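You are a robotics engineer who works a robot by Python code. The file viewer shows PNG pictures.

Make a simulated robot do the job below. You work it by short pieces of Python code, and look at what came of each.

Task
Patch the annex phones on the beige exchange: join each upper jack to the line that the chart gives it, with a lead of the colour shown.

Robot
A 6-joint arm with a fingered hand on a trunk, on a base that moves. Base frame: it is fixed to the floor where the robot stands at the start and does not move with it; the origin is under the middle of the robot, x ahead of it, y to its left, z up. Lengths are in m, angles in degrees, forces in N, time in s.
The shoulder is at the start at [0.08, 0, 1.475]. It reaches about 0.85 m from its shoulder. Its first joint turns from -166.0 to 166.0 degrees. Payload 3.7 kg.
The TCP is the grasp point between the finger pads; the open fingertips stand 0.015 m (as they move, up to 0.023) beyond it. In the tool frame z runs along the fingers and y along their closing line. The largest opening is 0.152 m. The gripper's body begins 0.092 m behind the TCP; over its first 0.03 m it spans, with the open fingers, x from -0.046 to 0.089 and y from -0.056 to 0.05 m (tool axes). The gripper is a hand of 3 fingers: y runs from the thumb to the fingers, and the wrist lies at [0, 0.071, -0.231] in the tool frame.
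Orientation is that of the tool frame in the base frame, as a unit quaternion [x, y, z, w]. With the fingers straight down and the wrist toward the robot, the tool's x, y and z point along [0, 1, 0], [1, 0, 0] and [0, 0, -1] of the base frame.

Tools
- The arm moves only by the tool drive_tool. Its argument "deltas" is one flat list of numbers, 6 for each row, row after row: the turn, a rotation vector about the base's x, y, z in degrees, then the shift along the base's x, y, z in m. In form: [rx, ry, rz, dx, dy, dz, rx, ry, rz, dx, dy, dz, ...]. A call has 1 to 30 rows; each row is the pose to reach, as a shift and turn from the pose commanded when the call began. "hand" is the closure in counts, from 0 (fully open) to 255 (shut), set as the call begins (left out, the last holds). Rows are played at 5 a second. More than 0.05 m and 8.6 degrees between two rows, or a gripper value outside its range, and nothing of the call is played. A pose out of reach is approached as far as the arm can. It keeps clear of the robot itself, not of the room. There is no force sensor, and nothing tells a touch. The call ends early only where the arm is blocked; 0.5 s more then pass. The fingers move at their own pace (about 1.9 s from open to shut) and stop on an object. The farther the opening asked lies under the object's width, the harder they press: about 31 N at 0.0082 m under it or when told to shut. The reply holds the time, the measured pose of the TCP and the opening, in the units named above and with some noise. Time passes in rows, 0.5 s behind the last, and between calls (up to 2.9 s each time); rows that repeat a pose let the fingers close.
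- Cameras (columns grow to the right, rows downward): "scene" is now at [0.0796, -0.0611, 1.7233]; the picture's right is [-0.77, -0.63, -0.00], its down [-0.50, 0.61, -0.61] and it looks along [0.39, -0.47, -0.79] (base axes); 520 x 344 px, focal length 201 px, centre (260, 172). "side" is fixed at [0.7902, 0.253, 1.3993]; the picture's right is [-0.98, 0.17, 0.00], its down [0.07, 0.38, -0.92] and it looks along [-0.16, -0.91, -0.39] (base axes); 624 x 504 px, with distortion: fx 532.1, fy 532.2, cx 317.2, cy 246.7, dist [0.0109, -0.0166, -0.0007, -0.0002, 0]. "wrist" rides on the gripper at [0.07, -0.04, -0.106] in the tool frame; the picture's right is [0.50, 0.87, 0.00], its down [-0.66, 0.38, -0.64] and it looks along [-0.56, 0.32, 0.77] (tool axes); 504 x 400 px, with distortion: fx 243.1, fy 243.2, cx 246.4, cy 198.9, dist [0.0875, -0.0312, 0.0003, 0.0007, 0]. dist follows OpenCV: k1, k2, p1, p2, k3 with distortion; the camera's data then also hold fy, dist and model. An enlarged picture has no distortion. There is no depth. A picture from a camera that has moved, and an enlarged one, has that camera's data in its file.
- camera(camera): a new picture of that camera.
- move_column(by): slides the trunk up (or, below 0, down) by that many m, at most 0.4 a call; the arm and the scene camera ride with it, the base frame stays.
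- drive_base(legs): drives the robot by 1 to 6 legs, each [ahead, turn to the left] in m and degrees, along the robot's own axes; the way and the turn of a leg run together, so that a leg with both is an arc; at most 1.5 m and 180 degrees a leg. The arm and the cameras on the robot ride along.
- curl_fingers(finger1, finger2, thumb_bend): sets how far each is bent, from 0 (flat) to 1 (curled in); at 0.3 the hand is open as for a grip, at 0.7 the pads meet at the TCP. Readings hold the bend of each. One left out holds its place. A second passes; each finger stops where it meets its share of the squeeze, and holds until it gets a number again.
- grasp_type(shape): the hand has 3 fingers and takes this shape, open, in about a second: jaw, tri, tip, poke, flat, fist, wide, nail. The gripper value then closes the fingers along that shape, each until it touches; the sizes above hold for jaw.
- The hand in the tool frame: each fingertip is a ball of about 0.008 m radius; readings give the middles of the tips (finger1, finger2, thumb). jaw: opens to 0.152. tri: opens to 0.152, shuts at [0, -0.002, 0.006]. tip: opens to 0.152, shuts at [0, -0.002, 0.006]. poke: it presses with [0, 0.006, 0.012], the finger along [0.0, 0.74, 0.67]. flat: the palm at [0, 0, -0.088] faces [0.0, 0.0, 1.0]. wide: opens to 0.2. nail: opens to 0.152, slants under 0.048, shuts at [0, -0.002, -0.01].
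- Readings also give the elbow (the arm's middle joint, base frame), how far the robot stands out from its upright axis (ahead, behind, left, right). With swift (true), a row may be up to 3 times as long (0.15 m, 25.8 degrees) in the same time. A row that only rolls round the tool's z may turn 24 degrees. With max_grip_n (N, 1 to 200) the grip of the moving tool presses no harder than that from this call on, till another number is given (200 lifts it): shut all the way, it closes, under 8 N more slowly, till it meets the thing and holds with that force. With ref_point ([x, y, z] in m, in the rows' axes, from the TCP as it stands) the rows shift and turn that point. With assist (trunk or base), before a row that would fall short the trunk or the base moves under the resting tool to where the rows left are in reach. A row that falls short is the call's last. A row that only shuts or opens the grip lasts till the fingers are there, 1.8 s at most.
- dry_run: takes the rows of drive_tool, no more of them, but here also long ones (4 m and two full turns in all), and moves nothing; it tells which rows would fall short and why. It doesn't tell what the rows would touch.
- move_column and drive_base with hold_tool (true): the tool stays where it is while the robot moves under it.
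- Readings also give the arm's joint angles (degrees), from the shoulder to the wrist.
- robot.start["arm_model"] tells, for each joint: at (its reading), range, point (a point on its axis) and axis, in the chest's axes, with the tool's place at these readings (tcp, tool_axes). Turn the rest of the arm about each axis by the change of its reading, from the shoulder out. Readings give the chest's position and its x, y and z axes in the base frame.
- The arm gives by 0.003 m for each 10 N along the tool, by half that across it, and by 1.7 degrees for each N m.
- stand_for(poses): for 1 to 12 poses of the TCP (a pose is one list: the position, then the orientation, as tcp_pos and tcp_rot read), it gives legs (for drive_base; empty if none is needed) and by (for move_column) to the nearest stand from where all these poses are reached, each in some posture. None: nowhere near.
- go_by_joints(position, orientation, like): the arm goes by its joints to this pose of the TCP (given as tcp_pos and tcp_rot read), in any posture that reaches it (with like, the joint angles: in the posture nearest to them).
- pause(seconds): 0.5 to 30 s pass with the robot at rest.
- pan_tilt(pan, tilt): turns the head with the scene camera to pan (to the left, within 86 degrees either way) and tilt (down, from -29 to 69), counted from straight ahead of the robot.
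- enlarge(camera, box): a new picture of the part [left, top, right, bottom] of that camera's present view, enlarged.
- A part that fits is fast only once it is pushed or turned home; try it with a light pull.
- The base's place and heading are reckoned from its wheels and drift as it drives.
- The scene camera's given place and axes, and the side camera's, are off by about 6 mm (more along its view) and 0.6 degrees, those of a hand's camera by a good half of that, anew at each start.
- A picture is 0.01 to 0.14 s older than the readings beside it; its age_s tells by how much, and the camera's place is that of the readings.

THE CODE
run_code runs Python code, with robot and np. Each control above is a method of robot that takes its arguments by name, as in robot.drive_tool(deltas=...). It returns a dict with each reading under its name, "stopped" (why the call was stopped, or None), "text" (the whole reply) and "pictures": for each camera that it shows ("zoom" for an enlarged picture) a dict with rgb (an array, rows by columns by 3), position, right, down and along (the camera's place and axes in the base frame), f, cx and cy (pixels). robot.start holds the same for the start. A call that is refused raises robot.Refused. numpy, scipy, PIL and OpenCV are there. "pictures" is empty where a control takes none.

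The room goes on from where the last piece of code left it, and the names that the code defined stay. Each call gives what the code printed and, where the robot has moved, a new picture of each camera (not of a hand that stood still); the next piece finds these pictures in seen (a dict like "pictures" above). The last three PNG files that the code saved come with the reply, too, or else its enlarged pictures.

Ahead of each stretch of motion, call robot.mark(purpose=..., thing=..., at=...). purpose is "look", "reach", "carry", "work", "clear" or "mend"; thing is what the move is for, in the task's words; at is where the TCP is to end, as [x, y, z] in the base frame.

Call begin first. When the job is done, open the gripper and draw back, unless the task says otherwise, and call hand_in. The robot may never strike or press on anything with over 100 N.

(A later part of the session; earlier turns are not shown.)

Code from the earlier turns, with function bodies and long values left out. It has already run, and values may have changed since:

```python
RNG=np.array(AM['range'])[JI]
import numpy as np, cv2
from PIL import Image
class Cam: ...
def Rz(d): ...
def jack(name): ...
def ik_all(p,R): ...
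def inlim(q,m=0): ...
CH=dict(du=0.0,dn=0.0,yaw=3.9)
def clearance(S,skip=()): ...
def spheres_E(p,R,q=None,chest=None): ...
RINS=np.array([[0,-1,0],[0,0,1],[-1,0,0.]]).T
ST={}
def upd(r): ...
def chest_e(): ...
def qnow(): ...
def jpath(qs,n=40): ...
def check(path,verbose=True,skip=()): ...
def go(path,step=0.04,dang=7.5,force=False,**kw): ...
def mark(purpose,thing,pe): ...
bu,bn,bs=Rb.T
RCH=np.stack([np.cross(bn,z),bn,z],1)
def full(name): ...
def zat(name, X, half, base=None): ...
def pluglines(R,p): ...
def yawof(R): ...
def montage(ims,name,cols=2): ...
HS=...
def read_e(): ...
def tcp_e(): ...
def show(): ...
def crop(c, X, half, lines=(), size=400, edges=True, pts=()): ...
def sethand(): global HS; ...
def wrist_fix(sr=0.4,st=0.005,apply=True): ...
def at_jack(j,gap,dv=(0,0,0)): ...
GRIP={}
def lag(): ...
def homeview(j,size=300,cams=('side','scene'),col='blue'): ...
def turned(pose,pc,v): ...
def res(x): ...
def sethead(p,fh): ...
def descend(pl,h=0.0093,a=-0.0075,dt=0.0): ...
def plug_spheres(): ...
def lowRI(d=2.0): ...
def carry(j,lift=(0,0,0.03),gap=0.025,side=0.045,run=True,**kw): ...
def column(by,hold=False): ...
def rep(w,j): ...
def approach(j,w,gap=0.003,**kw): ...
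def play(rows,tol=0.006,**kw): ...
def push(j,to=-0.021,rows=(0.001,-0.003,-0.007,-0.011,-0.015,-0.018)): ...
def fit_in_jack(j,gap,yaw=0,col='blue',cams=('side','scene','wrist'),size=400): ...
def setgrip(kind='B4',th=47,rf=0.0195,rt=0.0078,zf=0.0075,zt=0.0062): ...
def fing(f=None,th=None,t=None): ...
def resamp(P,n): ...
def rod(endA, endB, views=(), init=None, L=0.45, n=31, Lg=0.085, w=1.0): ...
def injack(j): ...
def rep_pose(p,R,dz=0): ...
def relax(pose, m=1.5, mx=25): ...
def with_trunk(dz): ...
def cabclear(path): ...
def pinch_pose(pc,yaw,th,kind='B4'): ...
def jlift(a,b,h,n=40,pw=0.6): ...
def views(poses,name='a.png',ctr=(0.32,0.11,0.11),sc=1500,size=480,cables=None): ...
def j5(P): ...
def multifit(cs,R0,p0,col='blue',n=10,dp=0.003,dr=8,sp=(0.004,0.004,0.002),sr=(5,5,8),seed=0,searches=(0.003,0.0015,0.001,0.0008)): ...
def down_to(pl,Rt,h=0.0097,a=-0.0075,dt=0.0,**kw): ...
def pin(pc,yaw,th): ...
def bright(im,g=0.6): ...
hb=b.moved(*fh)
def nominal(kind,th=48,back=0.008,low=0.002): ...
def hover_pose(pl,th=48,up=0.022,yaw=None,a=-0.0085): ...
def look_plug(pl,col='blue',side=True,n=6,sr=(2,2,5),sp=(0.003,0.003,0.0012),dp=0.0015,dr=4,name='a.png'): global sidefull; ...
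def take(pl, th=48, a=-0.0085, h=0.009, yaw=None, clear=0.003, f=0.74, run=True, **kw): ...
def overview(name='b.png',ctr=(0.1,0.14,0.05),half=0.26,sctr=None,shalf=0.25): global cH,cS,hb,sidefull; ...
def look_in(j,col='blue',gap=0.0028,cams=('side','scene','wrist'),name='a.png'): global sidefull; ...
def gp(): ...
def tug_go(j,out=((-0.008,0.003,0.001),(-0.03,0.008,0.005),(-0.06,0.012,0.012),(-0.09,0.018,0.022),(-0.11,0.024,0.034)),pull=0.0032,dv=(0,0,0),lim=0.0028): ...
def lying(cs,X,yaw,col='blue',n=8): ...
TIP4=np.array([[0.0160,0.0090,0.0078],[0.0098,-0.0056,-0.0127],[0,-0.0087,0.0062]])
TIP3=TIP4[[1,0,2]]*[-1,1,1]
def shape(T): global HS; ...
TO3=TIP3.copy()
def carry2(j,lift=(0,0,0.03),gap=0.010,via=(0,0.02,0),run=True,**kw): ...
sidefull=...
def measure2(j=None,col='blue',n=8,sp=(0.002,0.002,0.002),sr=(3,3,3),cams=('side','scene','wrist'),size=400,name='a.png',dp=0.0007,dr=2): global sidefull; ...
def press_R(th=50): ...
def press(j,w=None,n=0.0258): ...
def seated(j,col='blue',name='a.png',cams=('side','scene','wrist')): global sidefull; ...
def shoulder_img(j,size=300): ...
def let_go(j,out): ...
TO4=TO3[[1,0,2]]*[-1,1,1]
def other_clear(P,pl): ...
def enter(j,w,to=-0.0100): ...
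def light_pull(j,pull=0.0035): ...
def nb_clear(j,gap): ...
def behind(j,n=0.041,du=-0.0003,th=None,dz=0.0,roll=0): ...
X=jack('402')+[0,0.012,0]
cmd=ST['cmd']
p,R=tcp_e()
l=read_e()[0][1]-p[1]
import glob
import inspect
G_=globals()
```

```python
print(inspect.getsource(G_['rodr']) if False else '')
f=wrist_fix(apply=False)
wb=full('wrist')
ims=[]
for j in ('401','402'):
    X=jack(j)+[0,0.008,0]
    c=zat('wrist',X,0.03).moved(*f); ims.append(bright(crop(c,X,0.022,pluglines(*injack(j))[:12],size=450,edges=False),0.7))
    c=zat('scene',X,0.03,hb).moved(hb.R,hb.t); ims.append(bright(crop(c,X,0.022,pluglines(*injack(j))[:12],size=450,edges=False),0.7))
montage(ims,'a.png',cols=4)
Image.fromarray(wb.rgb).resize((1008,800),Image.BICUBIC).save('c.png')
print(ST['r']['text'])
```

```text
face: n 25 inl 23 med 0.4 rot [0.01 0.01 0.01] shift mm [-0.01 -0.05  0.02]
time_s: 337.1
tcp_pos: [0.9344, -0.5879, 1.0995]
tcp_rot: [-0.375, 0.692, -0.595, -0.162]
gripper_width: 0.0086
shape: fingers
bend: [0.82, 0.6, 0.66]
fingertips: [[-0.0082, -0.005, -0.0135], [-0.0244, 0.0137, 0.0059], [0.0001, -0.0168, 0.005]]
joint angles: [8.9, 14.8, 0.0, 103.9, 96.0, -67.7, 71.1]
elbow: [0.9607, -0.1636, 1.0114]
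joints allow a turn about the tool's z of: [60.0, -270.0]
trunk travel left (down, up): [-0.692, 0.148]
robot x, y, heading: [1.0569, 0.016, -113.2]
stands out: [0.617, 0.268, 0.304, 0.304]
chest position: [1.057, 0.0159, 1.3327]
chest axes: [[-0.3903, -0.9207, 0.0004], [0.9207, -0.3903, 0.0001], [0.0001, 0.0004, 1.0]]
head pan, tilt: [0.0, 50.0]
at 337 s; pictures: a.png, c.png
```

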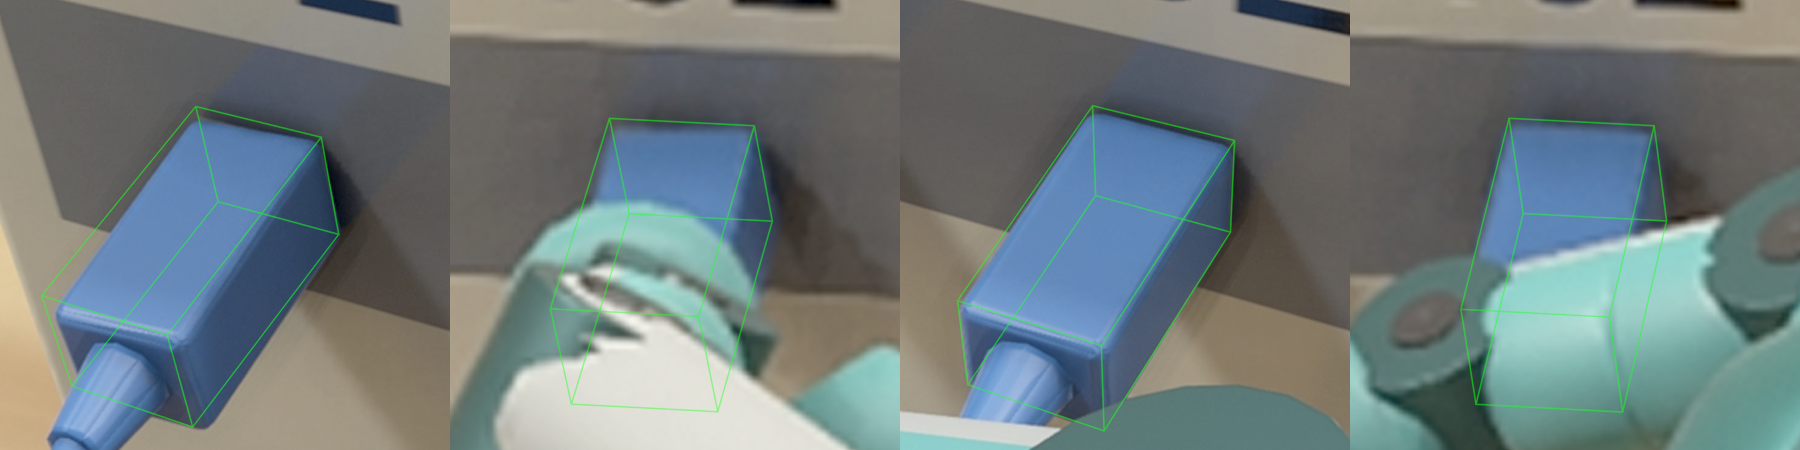

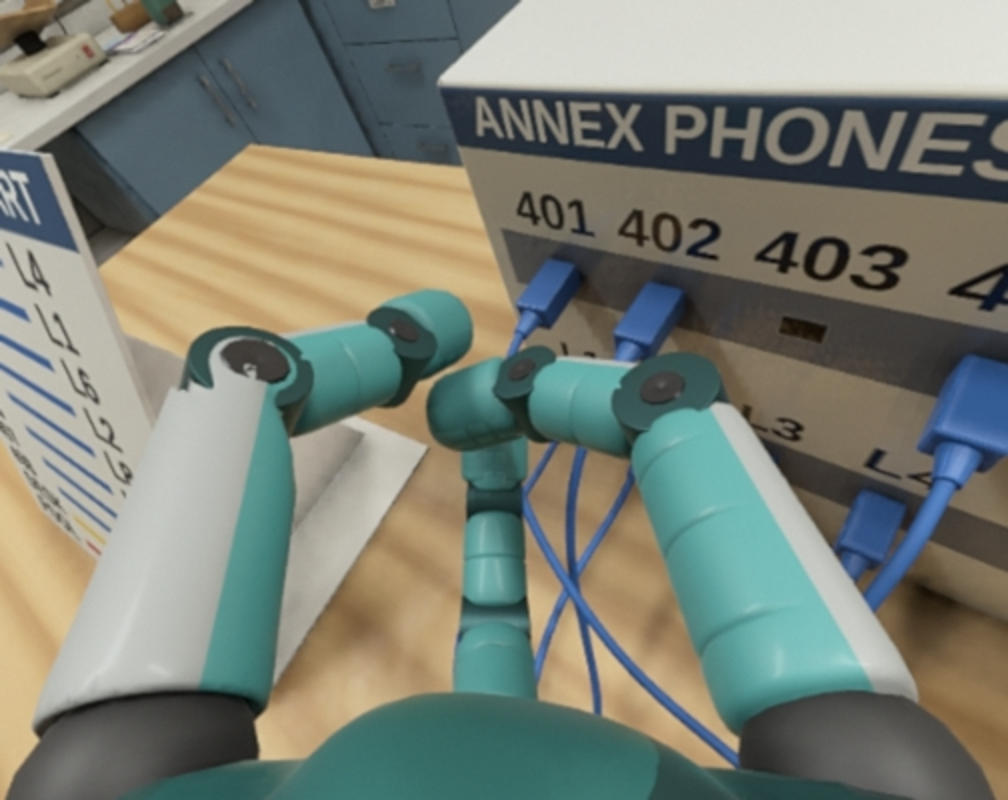

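```python
print([k for k,v in G_.items() if isinstance(v,Cam)], [k for k,v in G_.items() if isinstance(v,dict) and 'rgb' in v])
print(sorted(glob.glob('*.png')))
c1=zat('scene',[-0.1,-0.1,0],0.16,hb).moved(hb.R,hb.t); c2=zat('side',[-0.1,-0.1,0.0],0.14,sidefull)
montage([cv2.resize(c1.rgb,None,fx=1.75,fy=1.75,interpolation=cv2.INTER_CUBIC),cv2.resize(c2.rgb,None,fx=1.2,fy=1.2,interpolation=cv2.INTER_CUBIC)],'a.png')
shape(TO3)
for kind in ('B3','B4'):
  for yaw,ths in ((104,(90,105,120,130,140)),(-76,(90,75,60,50,40))):
    for th in ths:
        P=pinch_pose([-0.086,0.0005,0.009],yaw,th,kind)
        print(kind,yaw,th,[rep_pose(*P,dz=dz) for dz in (0,-0.1)])
```

```text
['b', 'c', 'hb', 'K1', 'K2', 'K3', 'K0', 'c0', 'c1', 'sidefull', 'K4', 'cw', 'K5', 'c2', 'c3', 'c4', 'cz', 'wf', 'cs_', 'cH', 'cS', 'chd', 'wb'] ['Z1', 'Z2', 'Z3', 'SA', 'SB', 'SC', 'P1', 'P2', 'P3', 'H1', 'H2', 'sc', 'sd', 'wr', 'C3', 'PA', 'X1', 'X2', 'G1', 'G2', 'G3', 'S2', 'wp']
['a.png', 'b.png', 'c.png']
B3 104 90 [('no', None, [-28, 2, 591, 279, 297]), ('no', None, [-28, 2, 591, 279, 297])]
B3 104 105 [('no', None, [-58, 4, 591, 287, 304]), ('no', None, [-58, 4, 591, 287, 304])]
B3 104 120 [('no', None, [-35, 31, 592, 294, 310]), ('no', None, [-35, 31, 592, 294, 310])]
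B3 104 130 [('no', None, [-32, 36, 593, 298, 312]), ('no', None, [-32, 36, 593, 298, 312])]
B3 104 140 [('no', None, [-30, 41, 594, 301, 313]), ('no', None, [-30, 41, 594, 301, 313])]
B3 -76 90 [('no', None, [-28, 59, 564, 264, 254]), ('no', None, [-28, 59, 564, 264, 254])]
B3 -76 75 [('no', None, [-16, 60, 562, 249, 246]), ('no', None, [-16, 60, 562, 249, 246])]
B3 -76 60 [('no', None, [-3, 61, 560, 233, 235]), ('no', None, [-3, 61, 560, 233, 235])]
B3 -76 50 [('no', None, [0, 60, 557, 224, 228]), ('no', None, [0, 60, 557, 224, 228])]
B3 -76 40 [('no', None, [1, 54, 555, 215, 222]), ('no', None, [1, 54, 555, 215, 222])]
B4 104 90 [('no', None, [-28, 3, 591, 272, 290]), ('no', None, [-28, 3, 591, 272, 290])]
B4 104 105 [('no', None, [-58, 7, 592, 276, 295]), ('no', None, [-58, 7, 592, 276, 295])]
B4 104 120 [('no', None, [-31, 24, 594, 281, 302]), ('no', None, [-31, 24, 594, 281, 302])]
B4 104 130 [('no', None, [-32, 33, 596, 286, 307]), ('no', None, [-32, 33, 596, 286, 307])]
B4 104 140 [('no', None, [-30, 34, 598, 292, 309]), ('no', None, [-30, 34, 598, 292, 309])]
B4 -76 90 [('no', None, [-28, 77, 620, 310, 315]), ('OK', [50, 42, 48, -133, 41, 71], [-28, 77, 441, 310, 232])]
B4 -76 75 [('no', None, [-27, 77, 620, 305, 311]), ('OK', [48, 44, 56, 24, -55, -93], [-27, 77, 439, 305, 226])]
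B4 -76 60 [('OK', [45, 53, 26, 12, -42, -94], [-13, 74, 473, 288, 269]), ('OK', [45, 50, 55, 8, -68, -89], [-13, 74, 438, 287, 222])]
B4 -76 50 [('no', None, [0, 71, 620, 295, 300]), ('OK', [42, 56, 49, 0, -73, -88], [0, 71, 438, 267, 225])]
B4 -76 40 [('no', None, [1, 68, 616, 284, 290]), ('OK', [39, 65, 34, -9, -74, -87], [1, 68, 439, 246, 231])]
at 337 s; pictures: a.png
```

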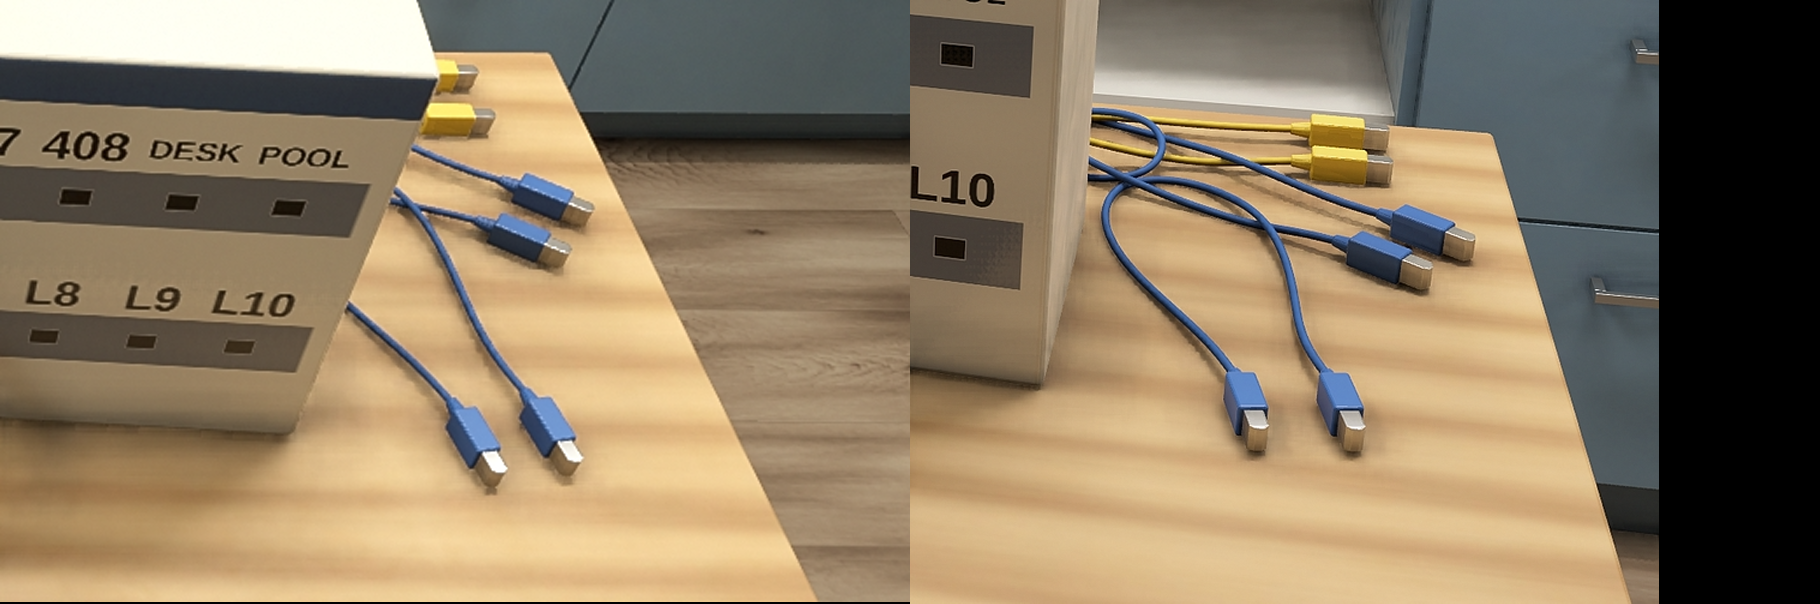

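```python
for kind in ('B3','B4'):
  shape(TO3 if kind=='B3' else TO4)
  for yaw,ths in ((104,(0,-20,-30,-40,-50)),(-76,(0,20,30,40,50))):
    for th in ths:
        P=pinch_pose([-0.086,0.0005,0.009],yaw,th,kind)
        print(kind,yaw,th,[rep_pose(*P,dz=dz)[:2] for dz in (0,-0.1,-0.2)],rep_pose(*P,dz=-0.1)[2])
sethand()
print(TO3,TO4,TIP3,TIP4,RNG)
for k in ['Z1','Z2','Z3','SA','SB','SC','P1','P2','P3','H1','H2','X1','X2','G1','G2','G3','S2','PA','C3']: print(k,np.round(G_[k]['position'],2),round(G_[k]['f']))
ims=[cv2.resize(G_[k]['rgb'],(520,344)) for k in ['Z1','Z2','Z3','P1','P2','P3','H1','H2','X1','X2','G1','G2']]
montage(ims,'a.png',cols=4)
```

```text
B3 104 0 [('no', None), ('no', None), ('no', None)] [1, 30, 598, 261, 272]
B3 104 -20 [('no', None), ('OK', [41, 60, 44, -160, 53, -4]), ('no', [41, 66, 51, 17, -66, -179])] [1, 39, 438, 257, 230]
B3 104 -30 [('OK', [44, 56, 23, -129, 29, -34]), ('OK', [44, 53, 53, -150, 50, -7]), ('no', [44, 59, 61, 25, -63, -178])] [1, 44, 438, 268, 223]
B3 104 -40 [('OK', [46, 52, 26, -106, 29, -51]), ('OK', [46, 48, 57, -137, 44, -13]), ('no', [46, 53, 67, 34, -57, -180])] [1, 48, 439, 271, 223]
B3 104 -50 [('no', None), ('OK', [48, 44, 56, -120, 38, -24]), ('OK', [48, 48, 70, -135, 49, -4])] [-5, 50, 439, 274, 226]
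B3 -76 0 [('no', None), ('no', None), ('no', None)] [1, -23, 552, 192, 206]
B3 -76 20 [('no', None), ('no', None), ('no', None)] [1, 16, 552, 202, 210]
B3 -76 30 [('no', None), ('no', None), ('no', None)] [1, 35, 554, 207, 216]
B3 -76 40 [('no', None), ('no', None), ('no', None)] [1, 54, 555, 215, 222]
B3 -76 50 [('no', None), ('no', None), ('no', None)] [0, 60, 557, 224, 228]
B4 104 0 [('no', None), ('no', None), ('no', None)] [1, 28, 597, 248, 260]
B4 104 -20 [('no', None), ('no', None), ('no', None)] [1, 32, 599, 257, 266]
B4 104 -30 [('no', None), ('no', None), ('no', None)] [1, 36, 601, 263, 271]
B4 104 -40 [('no', None), ('no', None), ('OK', [50, 67, 35, 71, -91, 72])] [1, 40, 602, 267, 277]
B4 104 -50 [('no', None), ('no', None), ('OK', [52, 62, 40, 80, -89, 67])] [-5, 46, 603, 270, 280]
B4 -76 0 [('no', None), ('no', None), ('no', None)] [1, 27, 600, 249, 265]
B4 -76 20 [('no', None), ('no', None), ('no', None)] [1, 51, 603, 264, 273]
B4 -76 30 [('no', None), ('no', None), ('no', None)] [1, 52, 604, 273, 281]
B4 -76 40 [('no', None), ('OK', [39, 65, 34, -9, -74, -87]), ('OK', [39, 71, 43, -8, -88, -89])] [1, 53, 439, 246, 231]
B4 -76 50 [('no', None), ('OK', [42, 56, 49, 0, -73, -88]), ('OK', [42, 63, 56, 0, -87, -88])] [0, 54, 438, 267, 225]
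[[-0.0098 -0.0056 -0.0127]
 [-0.0244  0.0141  0.006 ]
 [-0.     -0.0087  0.0062]] [[ 0.0244  0.0141  0.006 ]
 [ 0.0098 -0.0056 -0.0127]
 [ 0.     -0.0087  0.0062]] [[-0.0098 -0.0056 -0.0127]
 [-0.016   0.009   0.0078]
 [-0.     -0.0087  0.0062]] [[ 0.016   0.009   0.0078]
 [ 0.0098 -0.0056 -0.0127]
 [ 0.     -0.0087  0.0062]] [[-164.  164.]
 [ -66.  124.]
 [   2.  147.]
 [-164.  164.]
 [-115.   55.]
 [-172.  172.]]
Z1 [ 0.08 -0.06  1.72] 1386
Z2 [0.79 0.25 1.4 ] 3189
Z3 [0.79 0.25 1.4 ] 2574
SA [ 0.08 -0.06  1.72] 630
SB [ 0.08 -0.06  1.72] 693
SC [0.79 0.25 1.4 ] 1030
P1 [0.79 0.25 1.4 ] 5538
P2 [0.79 0.25 1.4 ] 4458
P3 [0.79 0.25 1.4 ] 3346
H1 [0.79 0.25 1.4 ] 1788
H2 [ 0.08 -0.06  1.72] 866
X1 [0.79 0.25 1.4 ] 2434
X2 [0.79 0.25 1.4 ] 2348
G1 [1.05 0.01 1.73] 873
G2 [1.05 0.01 1.73] 403
G3 [0.79 0.25 1.4 ] 1187
S2 [ 1.01 -0.09  1.63] 722
PA [0.11 0.04 1.73] 201
C3 [ 0.08 -0.06  1.72] 346
at 337 s; pictures: none, as the robot has not moved
```

```python
ims=[cv2.resize(G_[k]['rgb'],None,fx=1.7,fy=1.7,interpolation=cv2.INTER_CUBIC) for k in ['SA','SB','H2','C3']]
montage(ims,'b.png',cols=2)
c2=zat('side',[-0.05,-0.17,0.0],0.06,sidefull); Image.fromarray(c2.rgb).resize((1248,1008),Image.BICUBIC).save('c.png')
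```

```text
at 337 s; pictures: b.png, c.png
```

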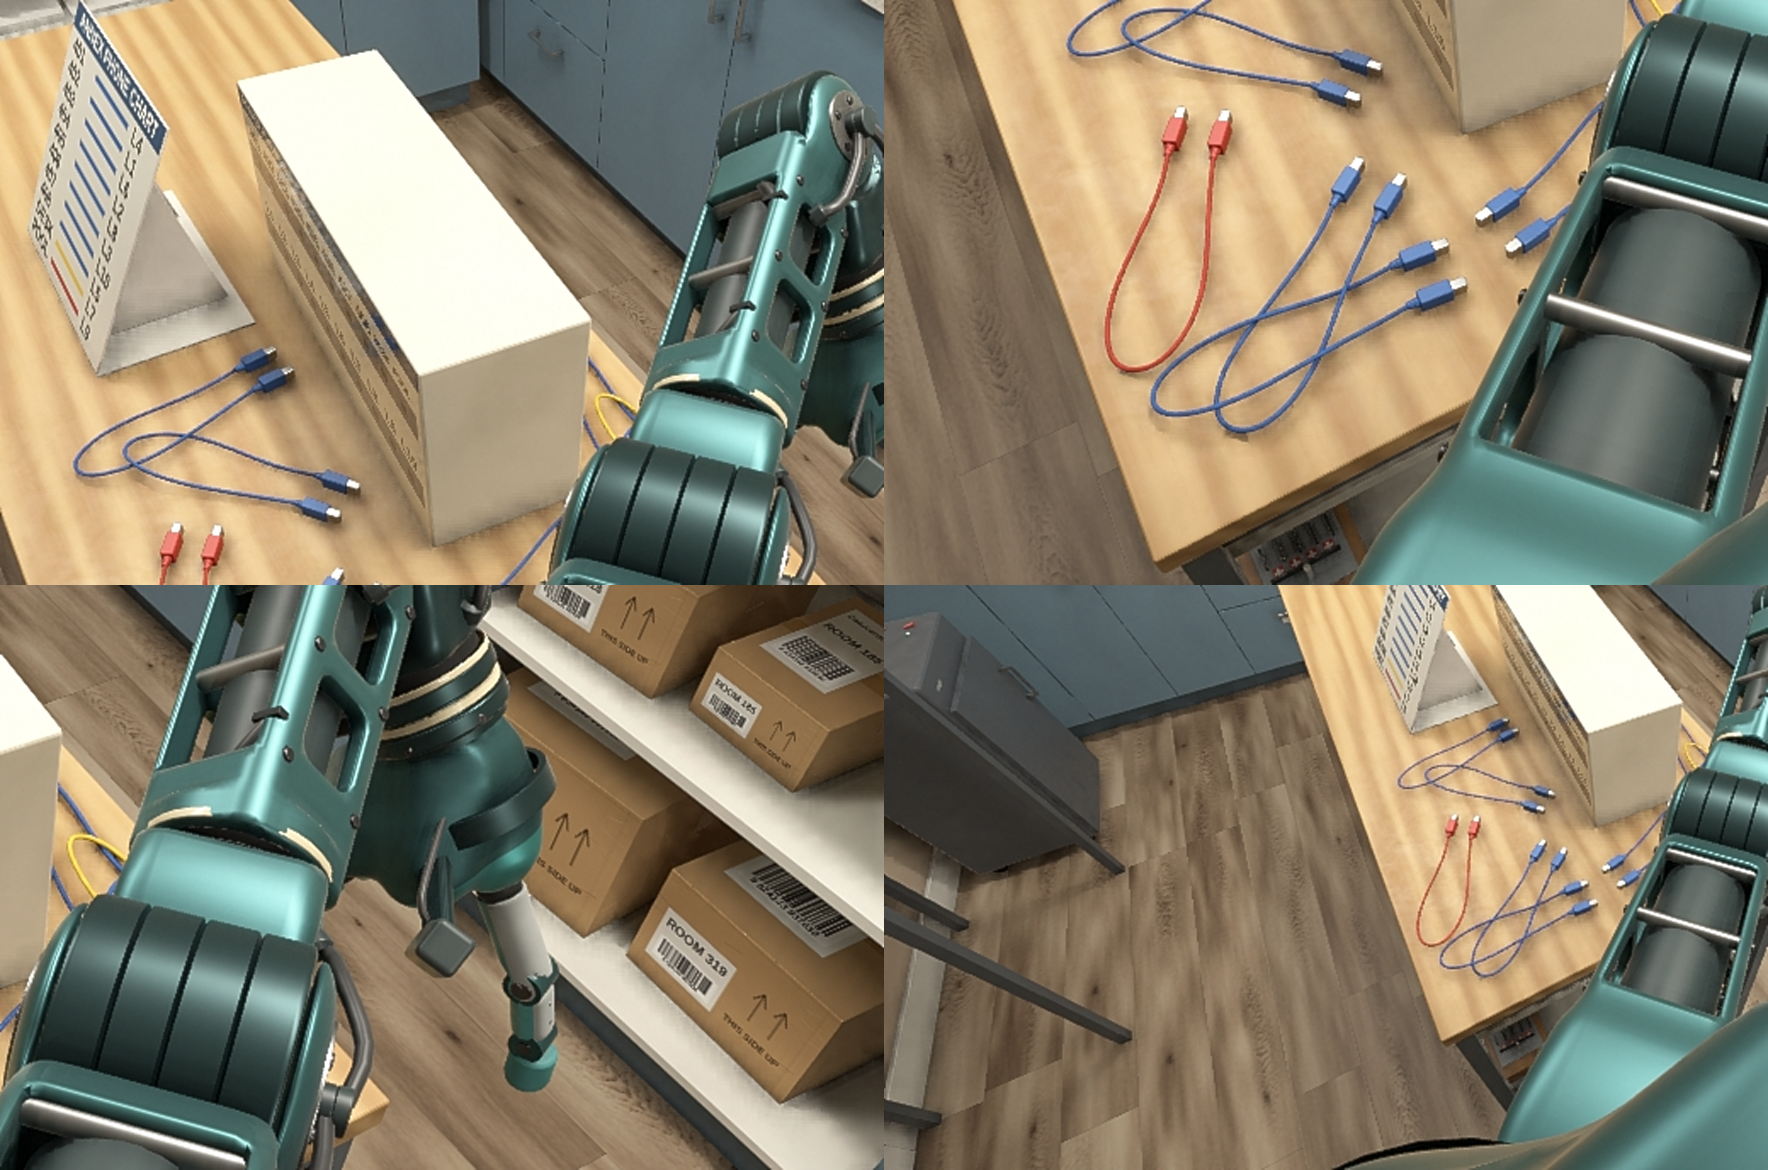

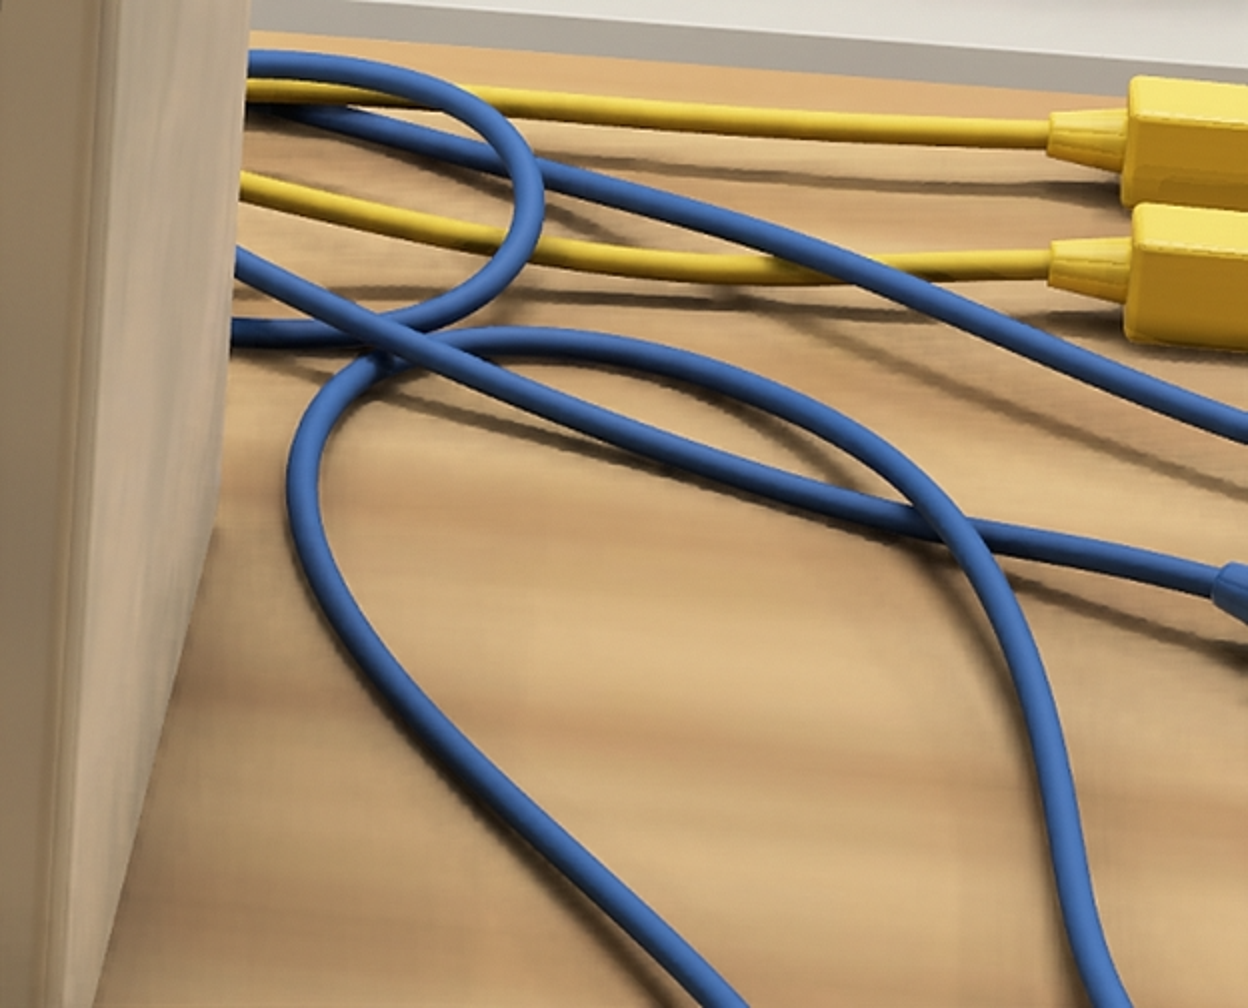

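```python
def stand(u,n,h,z):
    return (Rz(h),np.array([u,n,z]))
def feas(P,u,n,h,zs=np.arange(0.57,0.19,-0.02),m=3,mc=0.015):
    out=[]
    for z in zs:
        Rc,tc=stand(u,n,h,z); S=[q for q in ik_all(Rc.T@(P[0]-tc),Rc.T@P[1]) if inlim(q,m) and q[2]>20]
        for q in S:
            Sp=spheres_E(P[0],P[1],q,(Rc,tc))[len(HS):]; c=clearance(Sp)
            if min(c['table'],c['exch'])>mc: out.append(z); break
    return '%2d-%2d'%(round(100*min(out)),round(100*max(out))) if out else '  .  '
oldG=dict(GRIP); oldSG=ST['G']
POS={}
for j in ['L5','L6','L7','L10']:
    nominal('B4',42); POS[j]=at_jack(j,-0.0127); nominal('B4',50); POS[j+'p']=at_jack(j,-0.0127)
for j in ['403','405','408','POOL']:
    nominal('B3',50); POS[j]=at_jack(j,-0.0127)
PL0={'E1':(-0.086,0.0005,104),'E2':(-0.1245,-0.009,104),'F1':(-0.1615,-0.176,145),'F2':(-0.142,-0.142,145),'Y1':(-0.125,-0.287,180),'Y2':(-0.127,-0.247,180),'G1':(0.178,-0.264,0),'G2':(0.182,-0.226,0),'R1':(0.104,0.227,-31)}
for k,(x,y,yw) in PL0.items(): POS[k]=pinch_pose([x,y,0.009],yw,46,'B4')
for th in (-30,-45): POS['H%d'%th]=pinch_pose([0.296,-0.256,0.009],180,th,'B3')
POS['Hr4']=pinch_pose([0.29,-0.256,0.009],0,50,'B4'); POS['Hr3']=pinch_pose([0.29,-0.256,0.009],0,50,'B3')
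GRIP.update(oldG); ST['G']=oldSG
ns=[-0.2,-0.1,0,0.1,0.2,0.3]
edge=lambda n:-0.247+(0.335-n)*0.0696
print('      ',*['%5.2f'%n for n in ns],' | S5 -0.25, -0.1, 0.1')
for k,P in POS.items(): print('%-6s'%k,*[feas(P,edge(n)-0.295,n,3.9) for n in ns],' | ',*[feas(P,u,0.335+(u+0.247)*0.068+0.3,-86) for u in (-0.25,-0.1,0.1)])
```

```text
-0.20 -0.10  0.00  0.10  0.20  0.30  | S5 -0.25, -0.1, 0.1
L5     23-25 31-35 35-41 35-43 35-41 31-37  |  35-41 39-49 39-51
L5p      .   25-29 31-37 33-39 33-39 29-33  |  35-43 41-51 41-53
L6     29-35 35-43 37-47 39-49 39-47 35-43  |  37-45 39-51 39-49
L6p    23-25 31-37 35-43 37-45 37-45 35-41  |  37-47 41-53 41-53
L7     33-41 39-47 41-51 41-53 41-53 39-49  |  39-47 41-51 39-47
L7p    29-35 37-43 39-49 41-51 41-51 39-47  |  39-49 41-53 41-51
L10    37-53 39-57 39-57 37-57 37-57 39-57  |  41-53 41-51 33-39
L10p   37-49 39-55 39-57 39-57 39-57 39-57  |  43-55 41-53 37-45
403      .     .     .     .     .     .    |  25-33 35-49 39-55
405      .   23-31 29-39 31-41 31-41 27-37  |  33-45 39-53 39-55
408    33-43 37-51 39-55 41-57 41-55 39-53  |  39-55 41-57 39-53
POOL   37-51 39-57 37-57 37-57 37-57 37-57  |  41-57 41-57 35-47
E1     37-51 39-47 41-45 41-41   .     .    |    .     .     .  
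E2     39-57 41-57 43-57 43-45 55-57 41-43  |    .     .     .  
F1     57-57 51-57 51-57 45-49   .     .    |    .     .     .  
F2       .   49-57 49-57 45-51   .     .    |    .     .     .  
Y1     55-57 53-55 45-45   .     .     .    |    .     .     .  
Y2     55-57 53-57 49-51   .     .     .    |    .     .     .  
G1     33-57 39-55   .     .     .     .    |    .     .     .  
G2       .     .     .     .     .     .    |    .     .     .  
R1       .     .   43-47 45-55 45-57 41-57  |  39-57 39-57 37-57
H-30     .     .     .     .     .     .    |    .     .     .  
H-45     .     .     .     .     .     .    |    .     .     .  
Hr4      .     .     .     .     .     .    |    .     .     .  
Hr3    21-39 21-23   .     .     .     .    |    .     .     .
at 337 s; pictures: none, as the robot has not moved
```

```python
def maxth(x,y,yw,kind,u,n,h,zs=(0.57,0.53,0.49,0.45,0.41,0.37)):
    for th in range(50,-60,-4):
        P=pinch_pose([x,y,0.009],yw,th,kind)
        for z in zs:
            Rc,tc=stand(u,n,h,z)
            for q in ik_all(Rc.T@(P[0]-tc),Rc.T@P[1]):
                if inlim(q,2) and q[2]>20:
                    c=clearance(spheres_E(P[0],P[1],q,(Rc,tc))[len(HS):])
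                    if min(c['table'],c['exch'])>0.012: return '%3d@%d%s'%(th,round(z*100),'+' if q[4]>0 else ' ')
    return '   .   '
n0=0.0; u0=edge(n0)-0.285
yws=[-180,-160,-140,-120,-100,-80,-40,0,40,80,100,120,140,160]
for kind in ('B3',):
    print(kind,'        ',*['%7d'%y for y in yws])
    for x,y in [(-0.15,0.1),(-0.1,0.2),(-0.05,0.1),(0.0,0.2),(0.05,0.1),(0.1,0.25)]:
        print('%5.2f %5.2f'%(x,y),*[maxth(x,y,yw,kind,u0,n0,3.9) for yw in yws])
for n0 in (-0.1,-0.05,0,0.05):
  for kind in ('B4','B3'):
    print(n0,kind,*['%s:%s'%(k,maxth(x,y,yw,kind,edge(n0)-0.285,n0,3.9)) for k,(x,y,yw) in PL0.items()])
```

```text
B3             -180    -160    -140    -120    -100     -80     -40       0      40      80     100     120     140     160
-0.15  0.10  50@57   50@57   50@57   50@57   50@49   50@57   50@57   50@57   50@57     .       .       .       .     50@57 
-0.10  0.20  50@49   50@49   50@49   50@53   50@57   50@53   50@57   50@57   50@57   50@57     .     50@57   50@57   50@53 
-0.05  0.10  50@45   50@45   50@49   46@57   50@49   50@57   50@57   50@57   50@57     .       .       .     26@57   50@49 
 0.00  0.20  34@45   38@41   42@37   46@41   50@37   50@53   50@57   50@57   50@57   46@57   46@57   46@49   42@45   34@45 
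 0.05  0.10  34@37   38@37   42@37     .     50@45   50@57+  50@57   50@57   18@57   18@57   18@53   22@53   26@49   34@41 
 0.10  0.25  10@37   14@37   14@41   18@41    6@49   38@37   50@53+  50@57   50@57   50@45     .       .     -2@37    6@37 
-0.1 B4 E1: 50@57  E2: 50@57  F1: 50@57  F2: 50@57  Y1: 50@53  Y2: 50@57  G1: 50@57+ G2:   .    R1:   .   
-0.1 B3 E1:   .    E2:   .    F1: 50@57  F2: 30@57  Y1: 50@57  Y2: 38@57  G1: 50@53  G2: 50@53  R1: 50@49 
-0.05 B4 E1: 50@57  E2: 50@57  F1: 50@57  F2: 50@57  Y1: 50@49  Y2: 50@53  G1: 50@37  G2:   .    R1: 50@41 
-0.05 B3 E1:   .    E2:   .    F1: 50@57  F2: 30@57  Y1: 50@53  Y2: 38@57  G1: 50@49  G2: 50@53  R1: 50@53 
0 B4 E1: 50@57  E2: 50@57  F1: 50@57  F2: 50@57  Y1: 42@49  Y2: 50@49  G1:   .    G2:   .    R1: 50@49 
0 B3 E1:   .    E2:   .    F1: 50@57  F2: 30@57  Y1: 46@53  Y2: 38@57  G1: 50@45  G2: 50@49  R1: 50@57 
0.05 B4 E1: 50@53  E2: 50@49  F1: 50@53  F2: 50@53  Y1: 38@45  Y2: 46@45  G1:   .    G2:   .    R1: 50@53 
0.05 B3 E1:   .    E2:   .    F1: 50@53  F2: 30@57  Y1: 34@57  Y2: 38@57  G1: 50@37  G2: 50@41  R1: 50@57
at 337 s; pictures: none, as the robot has not moved
```

```python
S3=(edge(0)-0.29,0.0,3.9)
Rc3,tc3=stand(*S3,0.57)
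setgrip('B4',46)
Ph=pinch_pose([-0.1245,-0.009,0.20],104,46,'B4')
qs=[q for q in ik_all(Rc3.T@(Ph[0]-tc3),Rc3.T@Ph[1])]; print(np.round(qs), qnow())
Ph0=pinch_pose([-0.1245,-0.009,0.009],104,46,'B4'); print(np.round(ik_all(Rc3.T@(Ph0[0]-tc3),Rc3.T@Ph0[1])))
Ph0=pinch_pose([-0.086,0.0,0.009],104,46,'B4'); print(np.round(ik_all(Rc3.T@(Ph0[0]-tc3),Rc3.T@Ph0[1])))
for z in (0.1,0.15,0.2,0.3,0.45):
    for yw,th in ((104,46),(70,46),(30,46),(0,46)):
        P=pinch_pose([-0.1,-0.009,z],yw,th,'B4'); print(z,yw,[(np.round(q).astype(int).tolist(),inlim(q)) for q in ik_all(Rc3.T@(P[0]-tc3),Rc3.T@P[1]) if q[4]<0])
```

```text
[[  30.   17.  116. -148.  119.   33.]
 [  30.   17.  116.   32. -119. -147.]] [  8.9  14.8 103.9  96.  -67.7  71.1]
[[  30.    8.   84. -152.   83.   12.]
 [  30.    8.   84.   28.  -83. -168.]]
[[  26.   14.   77. -152.   80.   15.]
 [  26.   14.   77.   28.  -80. -165.]]
0.1 104 [([28, 13, 98, 28, -99, -158], True)]
0.1 70 [([31, 0, 114, 18, -90, -129], True)]
0.1 30 [([19, -13, 128, -7, -85, -83], True)]
0.1 0 [([-1, -15, 129, -27, -99, -39], True)]
0.15 104 [([28, 16, 105, 29, -108, -153], True)]
0.15 70 [([31, 4, 122, 18, -101, -126], True)]
0.15 30 [([19, -10, 136, -7, -98, -84], True)]
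0.15 0 [([-1, -11, 137, -28, -110, -45], True)]
0.2 104 [([28, 20, 111, 31, -116, -147], False)]
0.2 70 [([31, 9, 129, 19, -112, -122], True)]
0.2 30 [([19, -4, 144, -7, -111, -86], True)]
0.2 0 [([-1, -5, 145, -31, -122, -53], False)]
0.3 104 [([28, 31, 119, 39, -132, -134], False)]
0.3 70 [([31, 23, 137, 25, -133, -112], False)]
0.3 30 [([19, 17, 154, -11, -141, -92], False)]
0.3 0 [([-1, 16, 156, -52, -146, -82], False)]
0.45 104 [([28, 55, 118, 58, -147, -108], False)]
0.45 70 [([31, 53, 136, 50, -156, -82], False)]
0.45 30 [([19, 56, 152, -86, -173, -169], False)]
0.45 0 [([-1, 57, 154, -120, -149, -159], False)]
at 337 s; pictures: none, as the robot has not moved
```

```python
qt=np.array([20,18,116,25,-98,-140.])
r0=ST['r']; ST['r']=with_trunk(0.135)
path=jpath([qnow(),qt]); P=np.array([p for p,R in path]); print(P[::8].round(3),P[-1]); check(path)
ST['r']=r0
Pt=path[-1]
mark('clear','blue lead in jack 401',Pt[0])
column(0.135)
path=jpath([qnow(),qt]); ok,best=check(path)
if ok and min(best.values())>0.03:
    go(path,dang=8.4); show(); print(ST['r']['stands out'], chest_e()[1])
    sidefull=full('side'); ims=[]
    for j in ('401','402','404','406'):
        ims+=homeview(j)[:1]+[shoulder_img(j)]
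    montage(ims,'a.png',cols=4)
```

```text
[[0.41  0.075 0.337]
 [0.371 0.053 0.373]
 [0.372 0.072 0.397]
 [0.384 0.109 0.365]
 [0.36  0.146 0.288]] [0.2887 0.1786 0.2204]
ok qmin [   9.   15.  104.   25.  -98. -140.] qmax [ 20.  18. 116.  94. -68.  66.] end [  20.   18.  116.   25.  -98. -140.] jump 5.3 {'table': 202, 'exch': 99, 'chart': 148, 'plugs': 118}
ok qmin [   9.   15.  104.   25.  -98. -140.] qmax [ 20.  18. 116.  94. -68.  66.] end [  20.   18.  116.   25.  -98. -140.] jump 5.3 {'table': 200, 'exch': 98, 'chart': 149, 'plugs': 117}
ok qmin [   9.   15.  104.   25.  -98. -140.] qmax [ 20.  18. 116.  94. -68.  66.] end [  20.   18.  116.   25.  -98. -140.] jump 5.3 {'table': 200, 'exch': 98, 'chart': 149, 'plugs': 117}
t 346.4 cmd [0.2877 0.1777 0.2189] read-cmd mm [ 1.4  1.2 -0.2] 0.2 q [  20.2   18.2  115.6   25.2  -98.  -140. ] bend [0.82, 0.6, 0.66] tips [[-0.0082, -0.005, -0.0135], [-0.0244, 0.0137, 0.0059], [0.0001, -0.0168, 0.005]]
[0.552, 0.268, 0.304, 0.304] [0.2533 0.6742 0.5655]
face: n 54 inl 54 med 0.24 rot [ 0.03  0.04 -0.04] shift mm [ 2.44  1.31 -1.27]
plug: n [57] inl 54 med 0.48 rot [-3.2  1.8  2.6] shift mm [-0.46 -0.24  1.06]
shoulder off the face mm 0.46
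face: n 54 inl 54 med 0.23 rot [ 0.03  0.04 -0.04] shift mm [ 2.45  1.31 -1.27]
plug: n [57] inl 57 med 0.37 rot [-0.   0.3  2.2] shift mm [-0.21  0.02  0.02]
shoulder off the face mm 0.21
face: n 54 inl 54 med 0.24 rot [ 0.03  0.04 -0.04] shift mm [ 2.44  1.31 -1.27]
plug: n [39, 60] inl 90 med 0.69 rot [ 0.8 -2.2  1.1] shift mm [ 0.15 -0.44 -0.58]
shoulder off the face mm -0.15
face: n 54 inl 54 med 0.23 rot [ 0.03  0.04 -0.04] shift mm [ 2.43  1.31 -1.27]
plug: n [28, 16] inl 39 med 0.67 rot [-3.5 -2.1  1.4] shift mm [ 0.36 -0.4  -0.18]
shoulder off the face mm -0.36
at 346 s; pictures: scene, wrist, side, a.png
```

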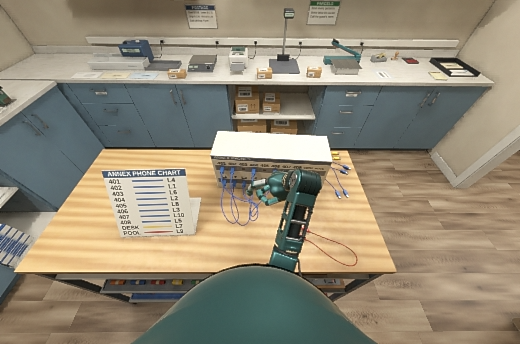

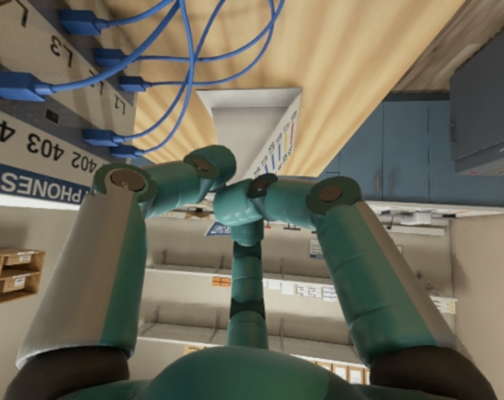

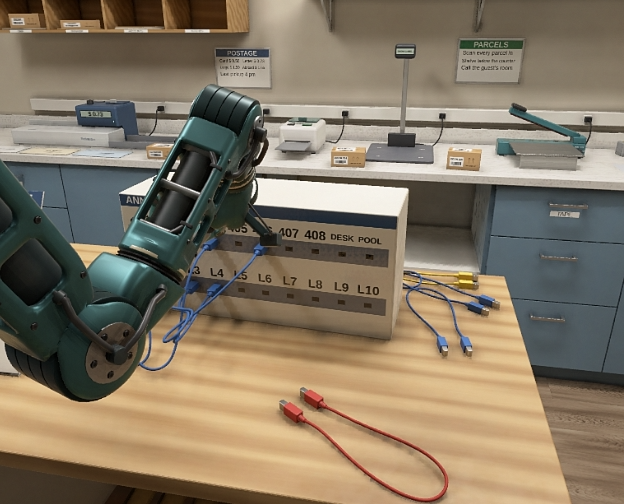

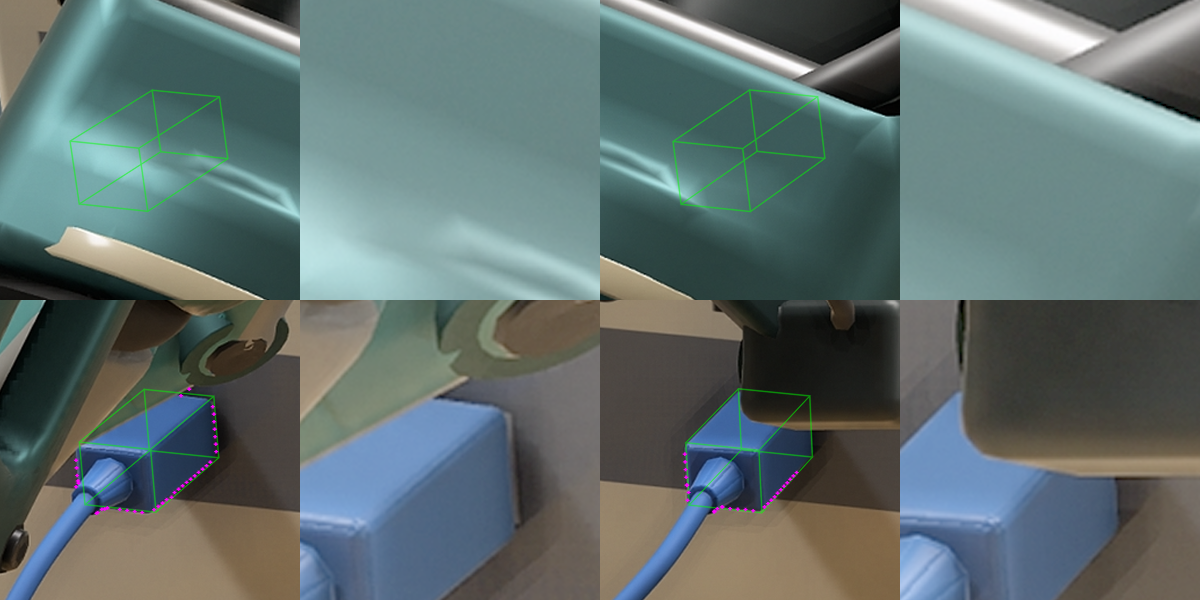

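```python
Rc,tc=chest_e(); h0=yawof(Rc); print(tc,h0)
ST['what']='blue lead'
mark('reach','blue lead at the right end of the table',np.array([-0.1245,-0.009,0.03]))
r=upd(robot.drive_base(legs=[[-0.15,0],[0,-90],[0.2,0]])); ST['cmd']=read_e()
Rc,tc=chest_e(); print(tc,yawof(Rc),r['time_s'],r['text'].splitlines()[-1])
hb=full('scene'); Image.fromarray(hb.rgb).resize((1300,860),Image.BICUBIC).save('c.png')
```

```text
[0.2533 0.6742 0.5655] -86.15599767195575
[0.0468 0.8198 0.5651] -178.3528175454282 353.0 head pan, tilt: [0.0, 50.0]
at 353 s; pictures: scene, wrist, side, c.png
```

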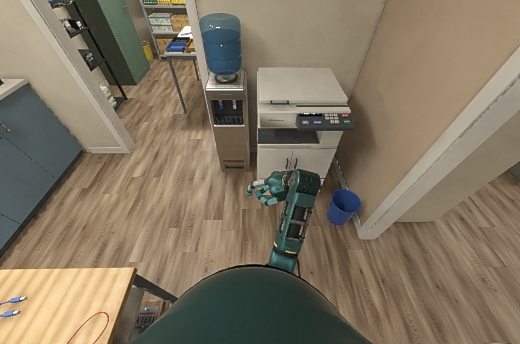

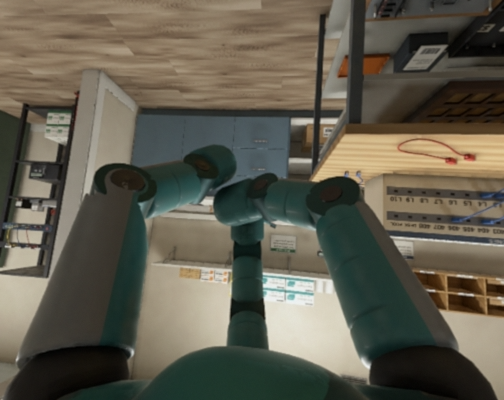

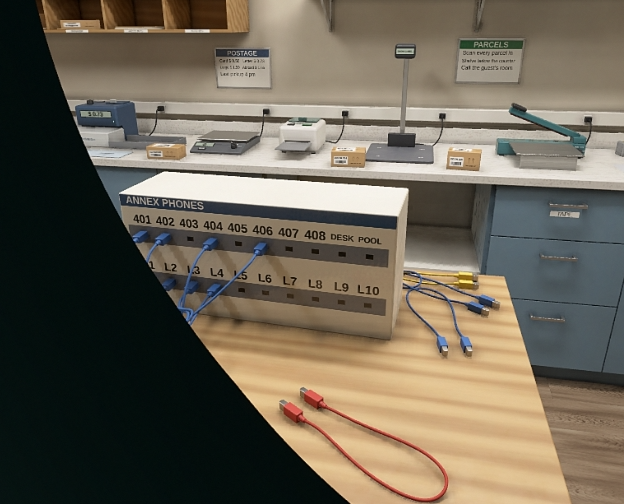

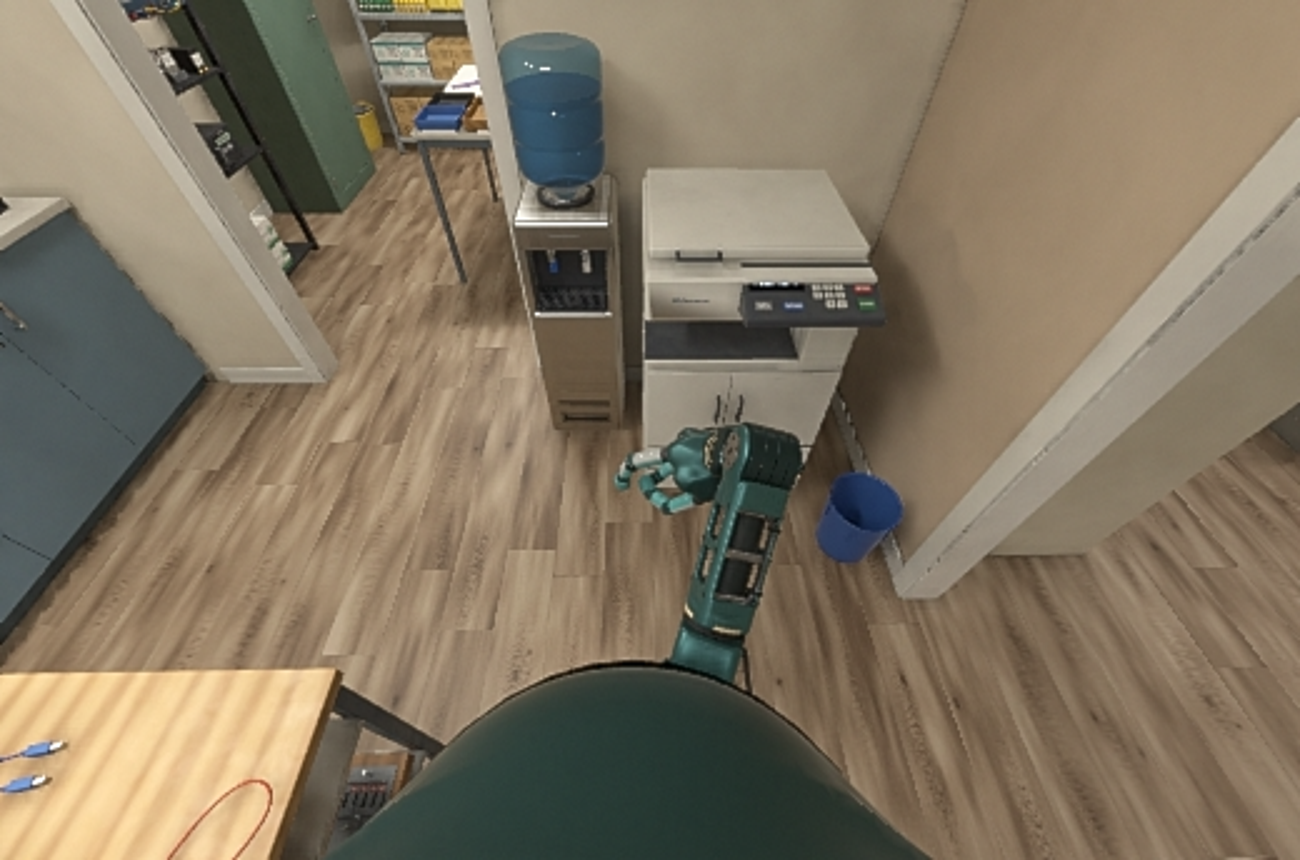

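```python
for nm,(x,y),z in [('table corner',(340,668),0),('cooler L',(556,429),-0.902),('cooler R',(622,428),-0.902),('copier R',(790,500),-0.902),('bin',(842,560),-0.902),('door',(905,597),-0.902),('door2',(325,381),-0.902),('panel',(745,326),0.1),('E2',(45,749),0.007),('E1',(25,784),0.007),('cab',(0,640),-0.902)]:
    print(nm,hb.on(x/2.5,y/2.5,z).round(3))
sidefull=full('side'); ims=[]
for j in ('401','402','404','406'):
    ims+=[shoulder_img(j,400)]
montage(ims,'a.png',cols=4)
```

```text
table corner [-0.266  0.356  0.   ]
cooler L [-1.52   0.376 -0.902]
cooler R [-1.536  0.671 -0.902]
copier R [-1.177  1.369 -0.902]
bin [-0.922  1.521 -0.902]
door [-0.787  1.712 -0.902]
door2 [-1.787 -0.787 -0.902]
panel [-0.987  1.017  0.1  ]
E2 [-0.152  0.007  0.007]
E1 [-0.113  0.012  0.007]
cab [-0.551 -1.299 -0.902]
at 353 s; pictures: a.png
```

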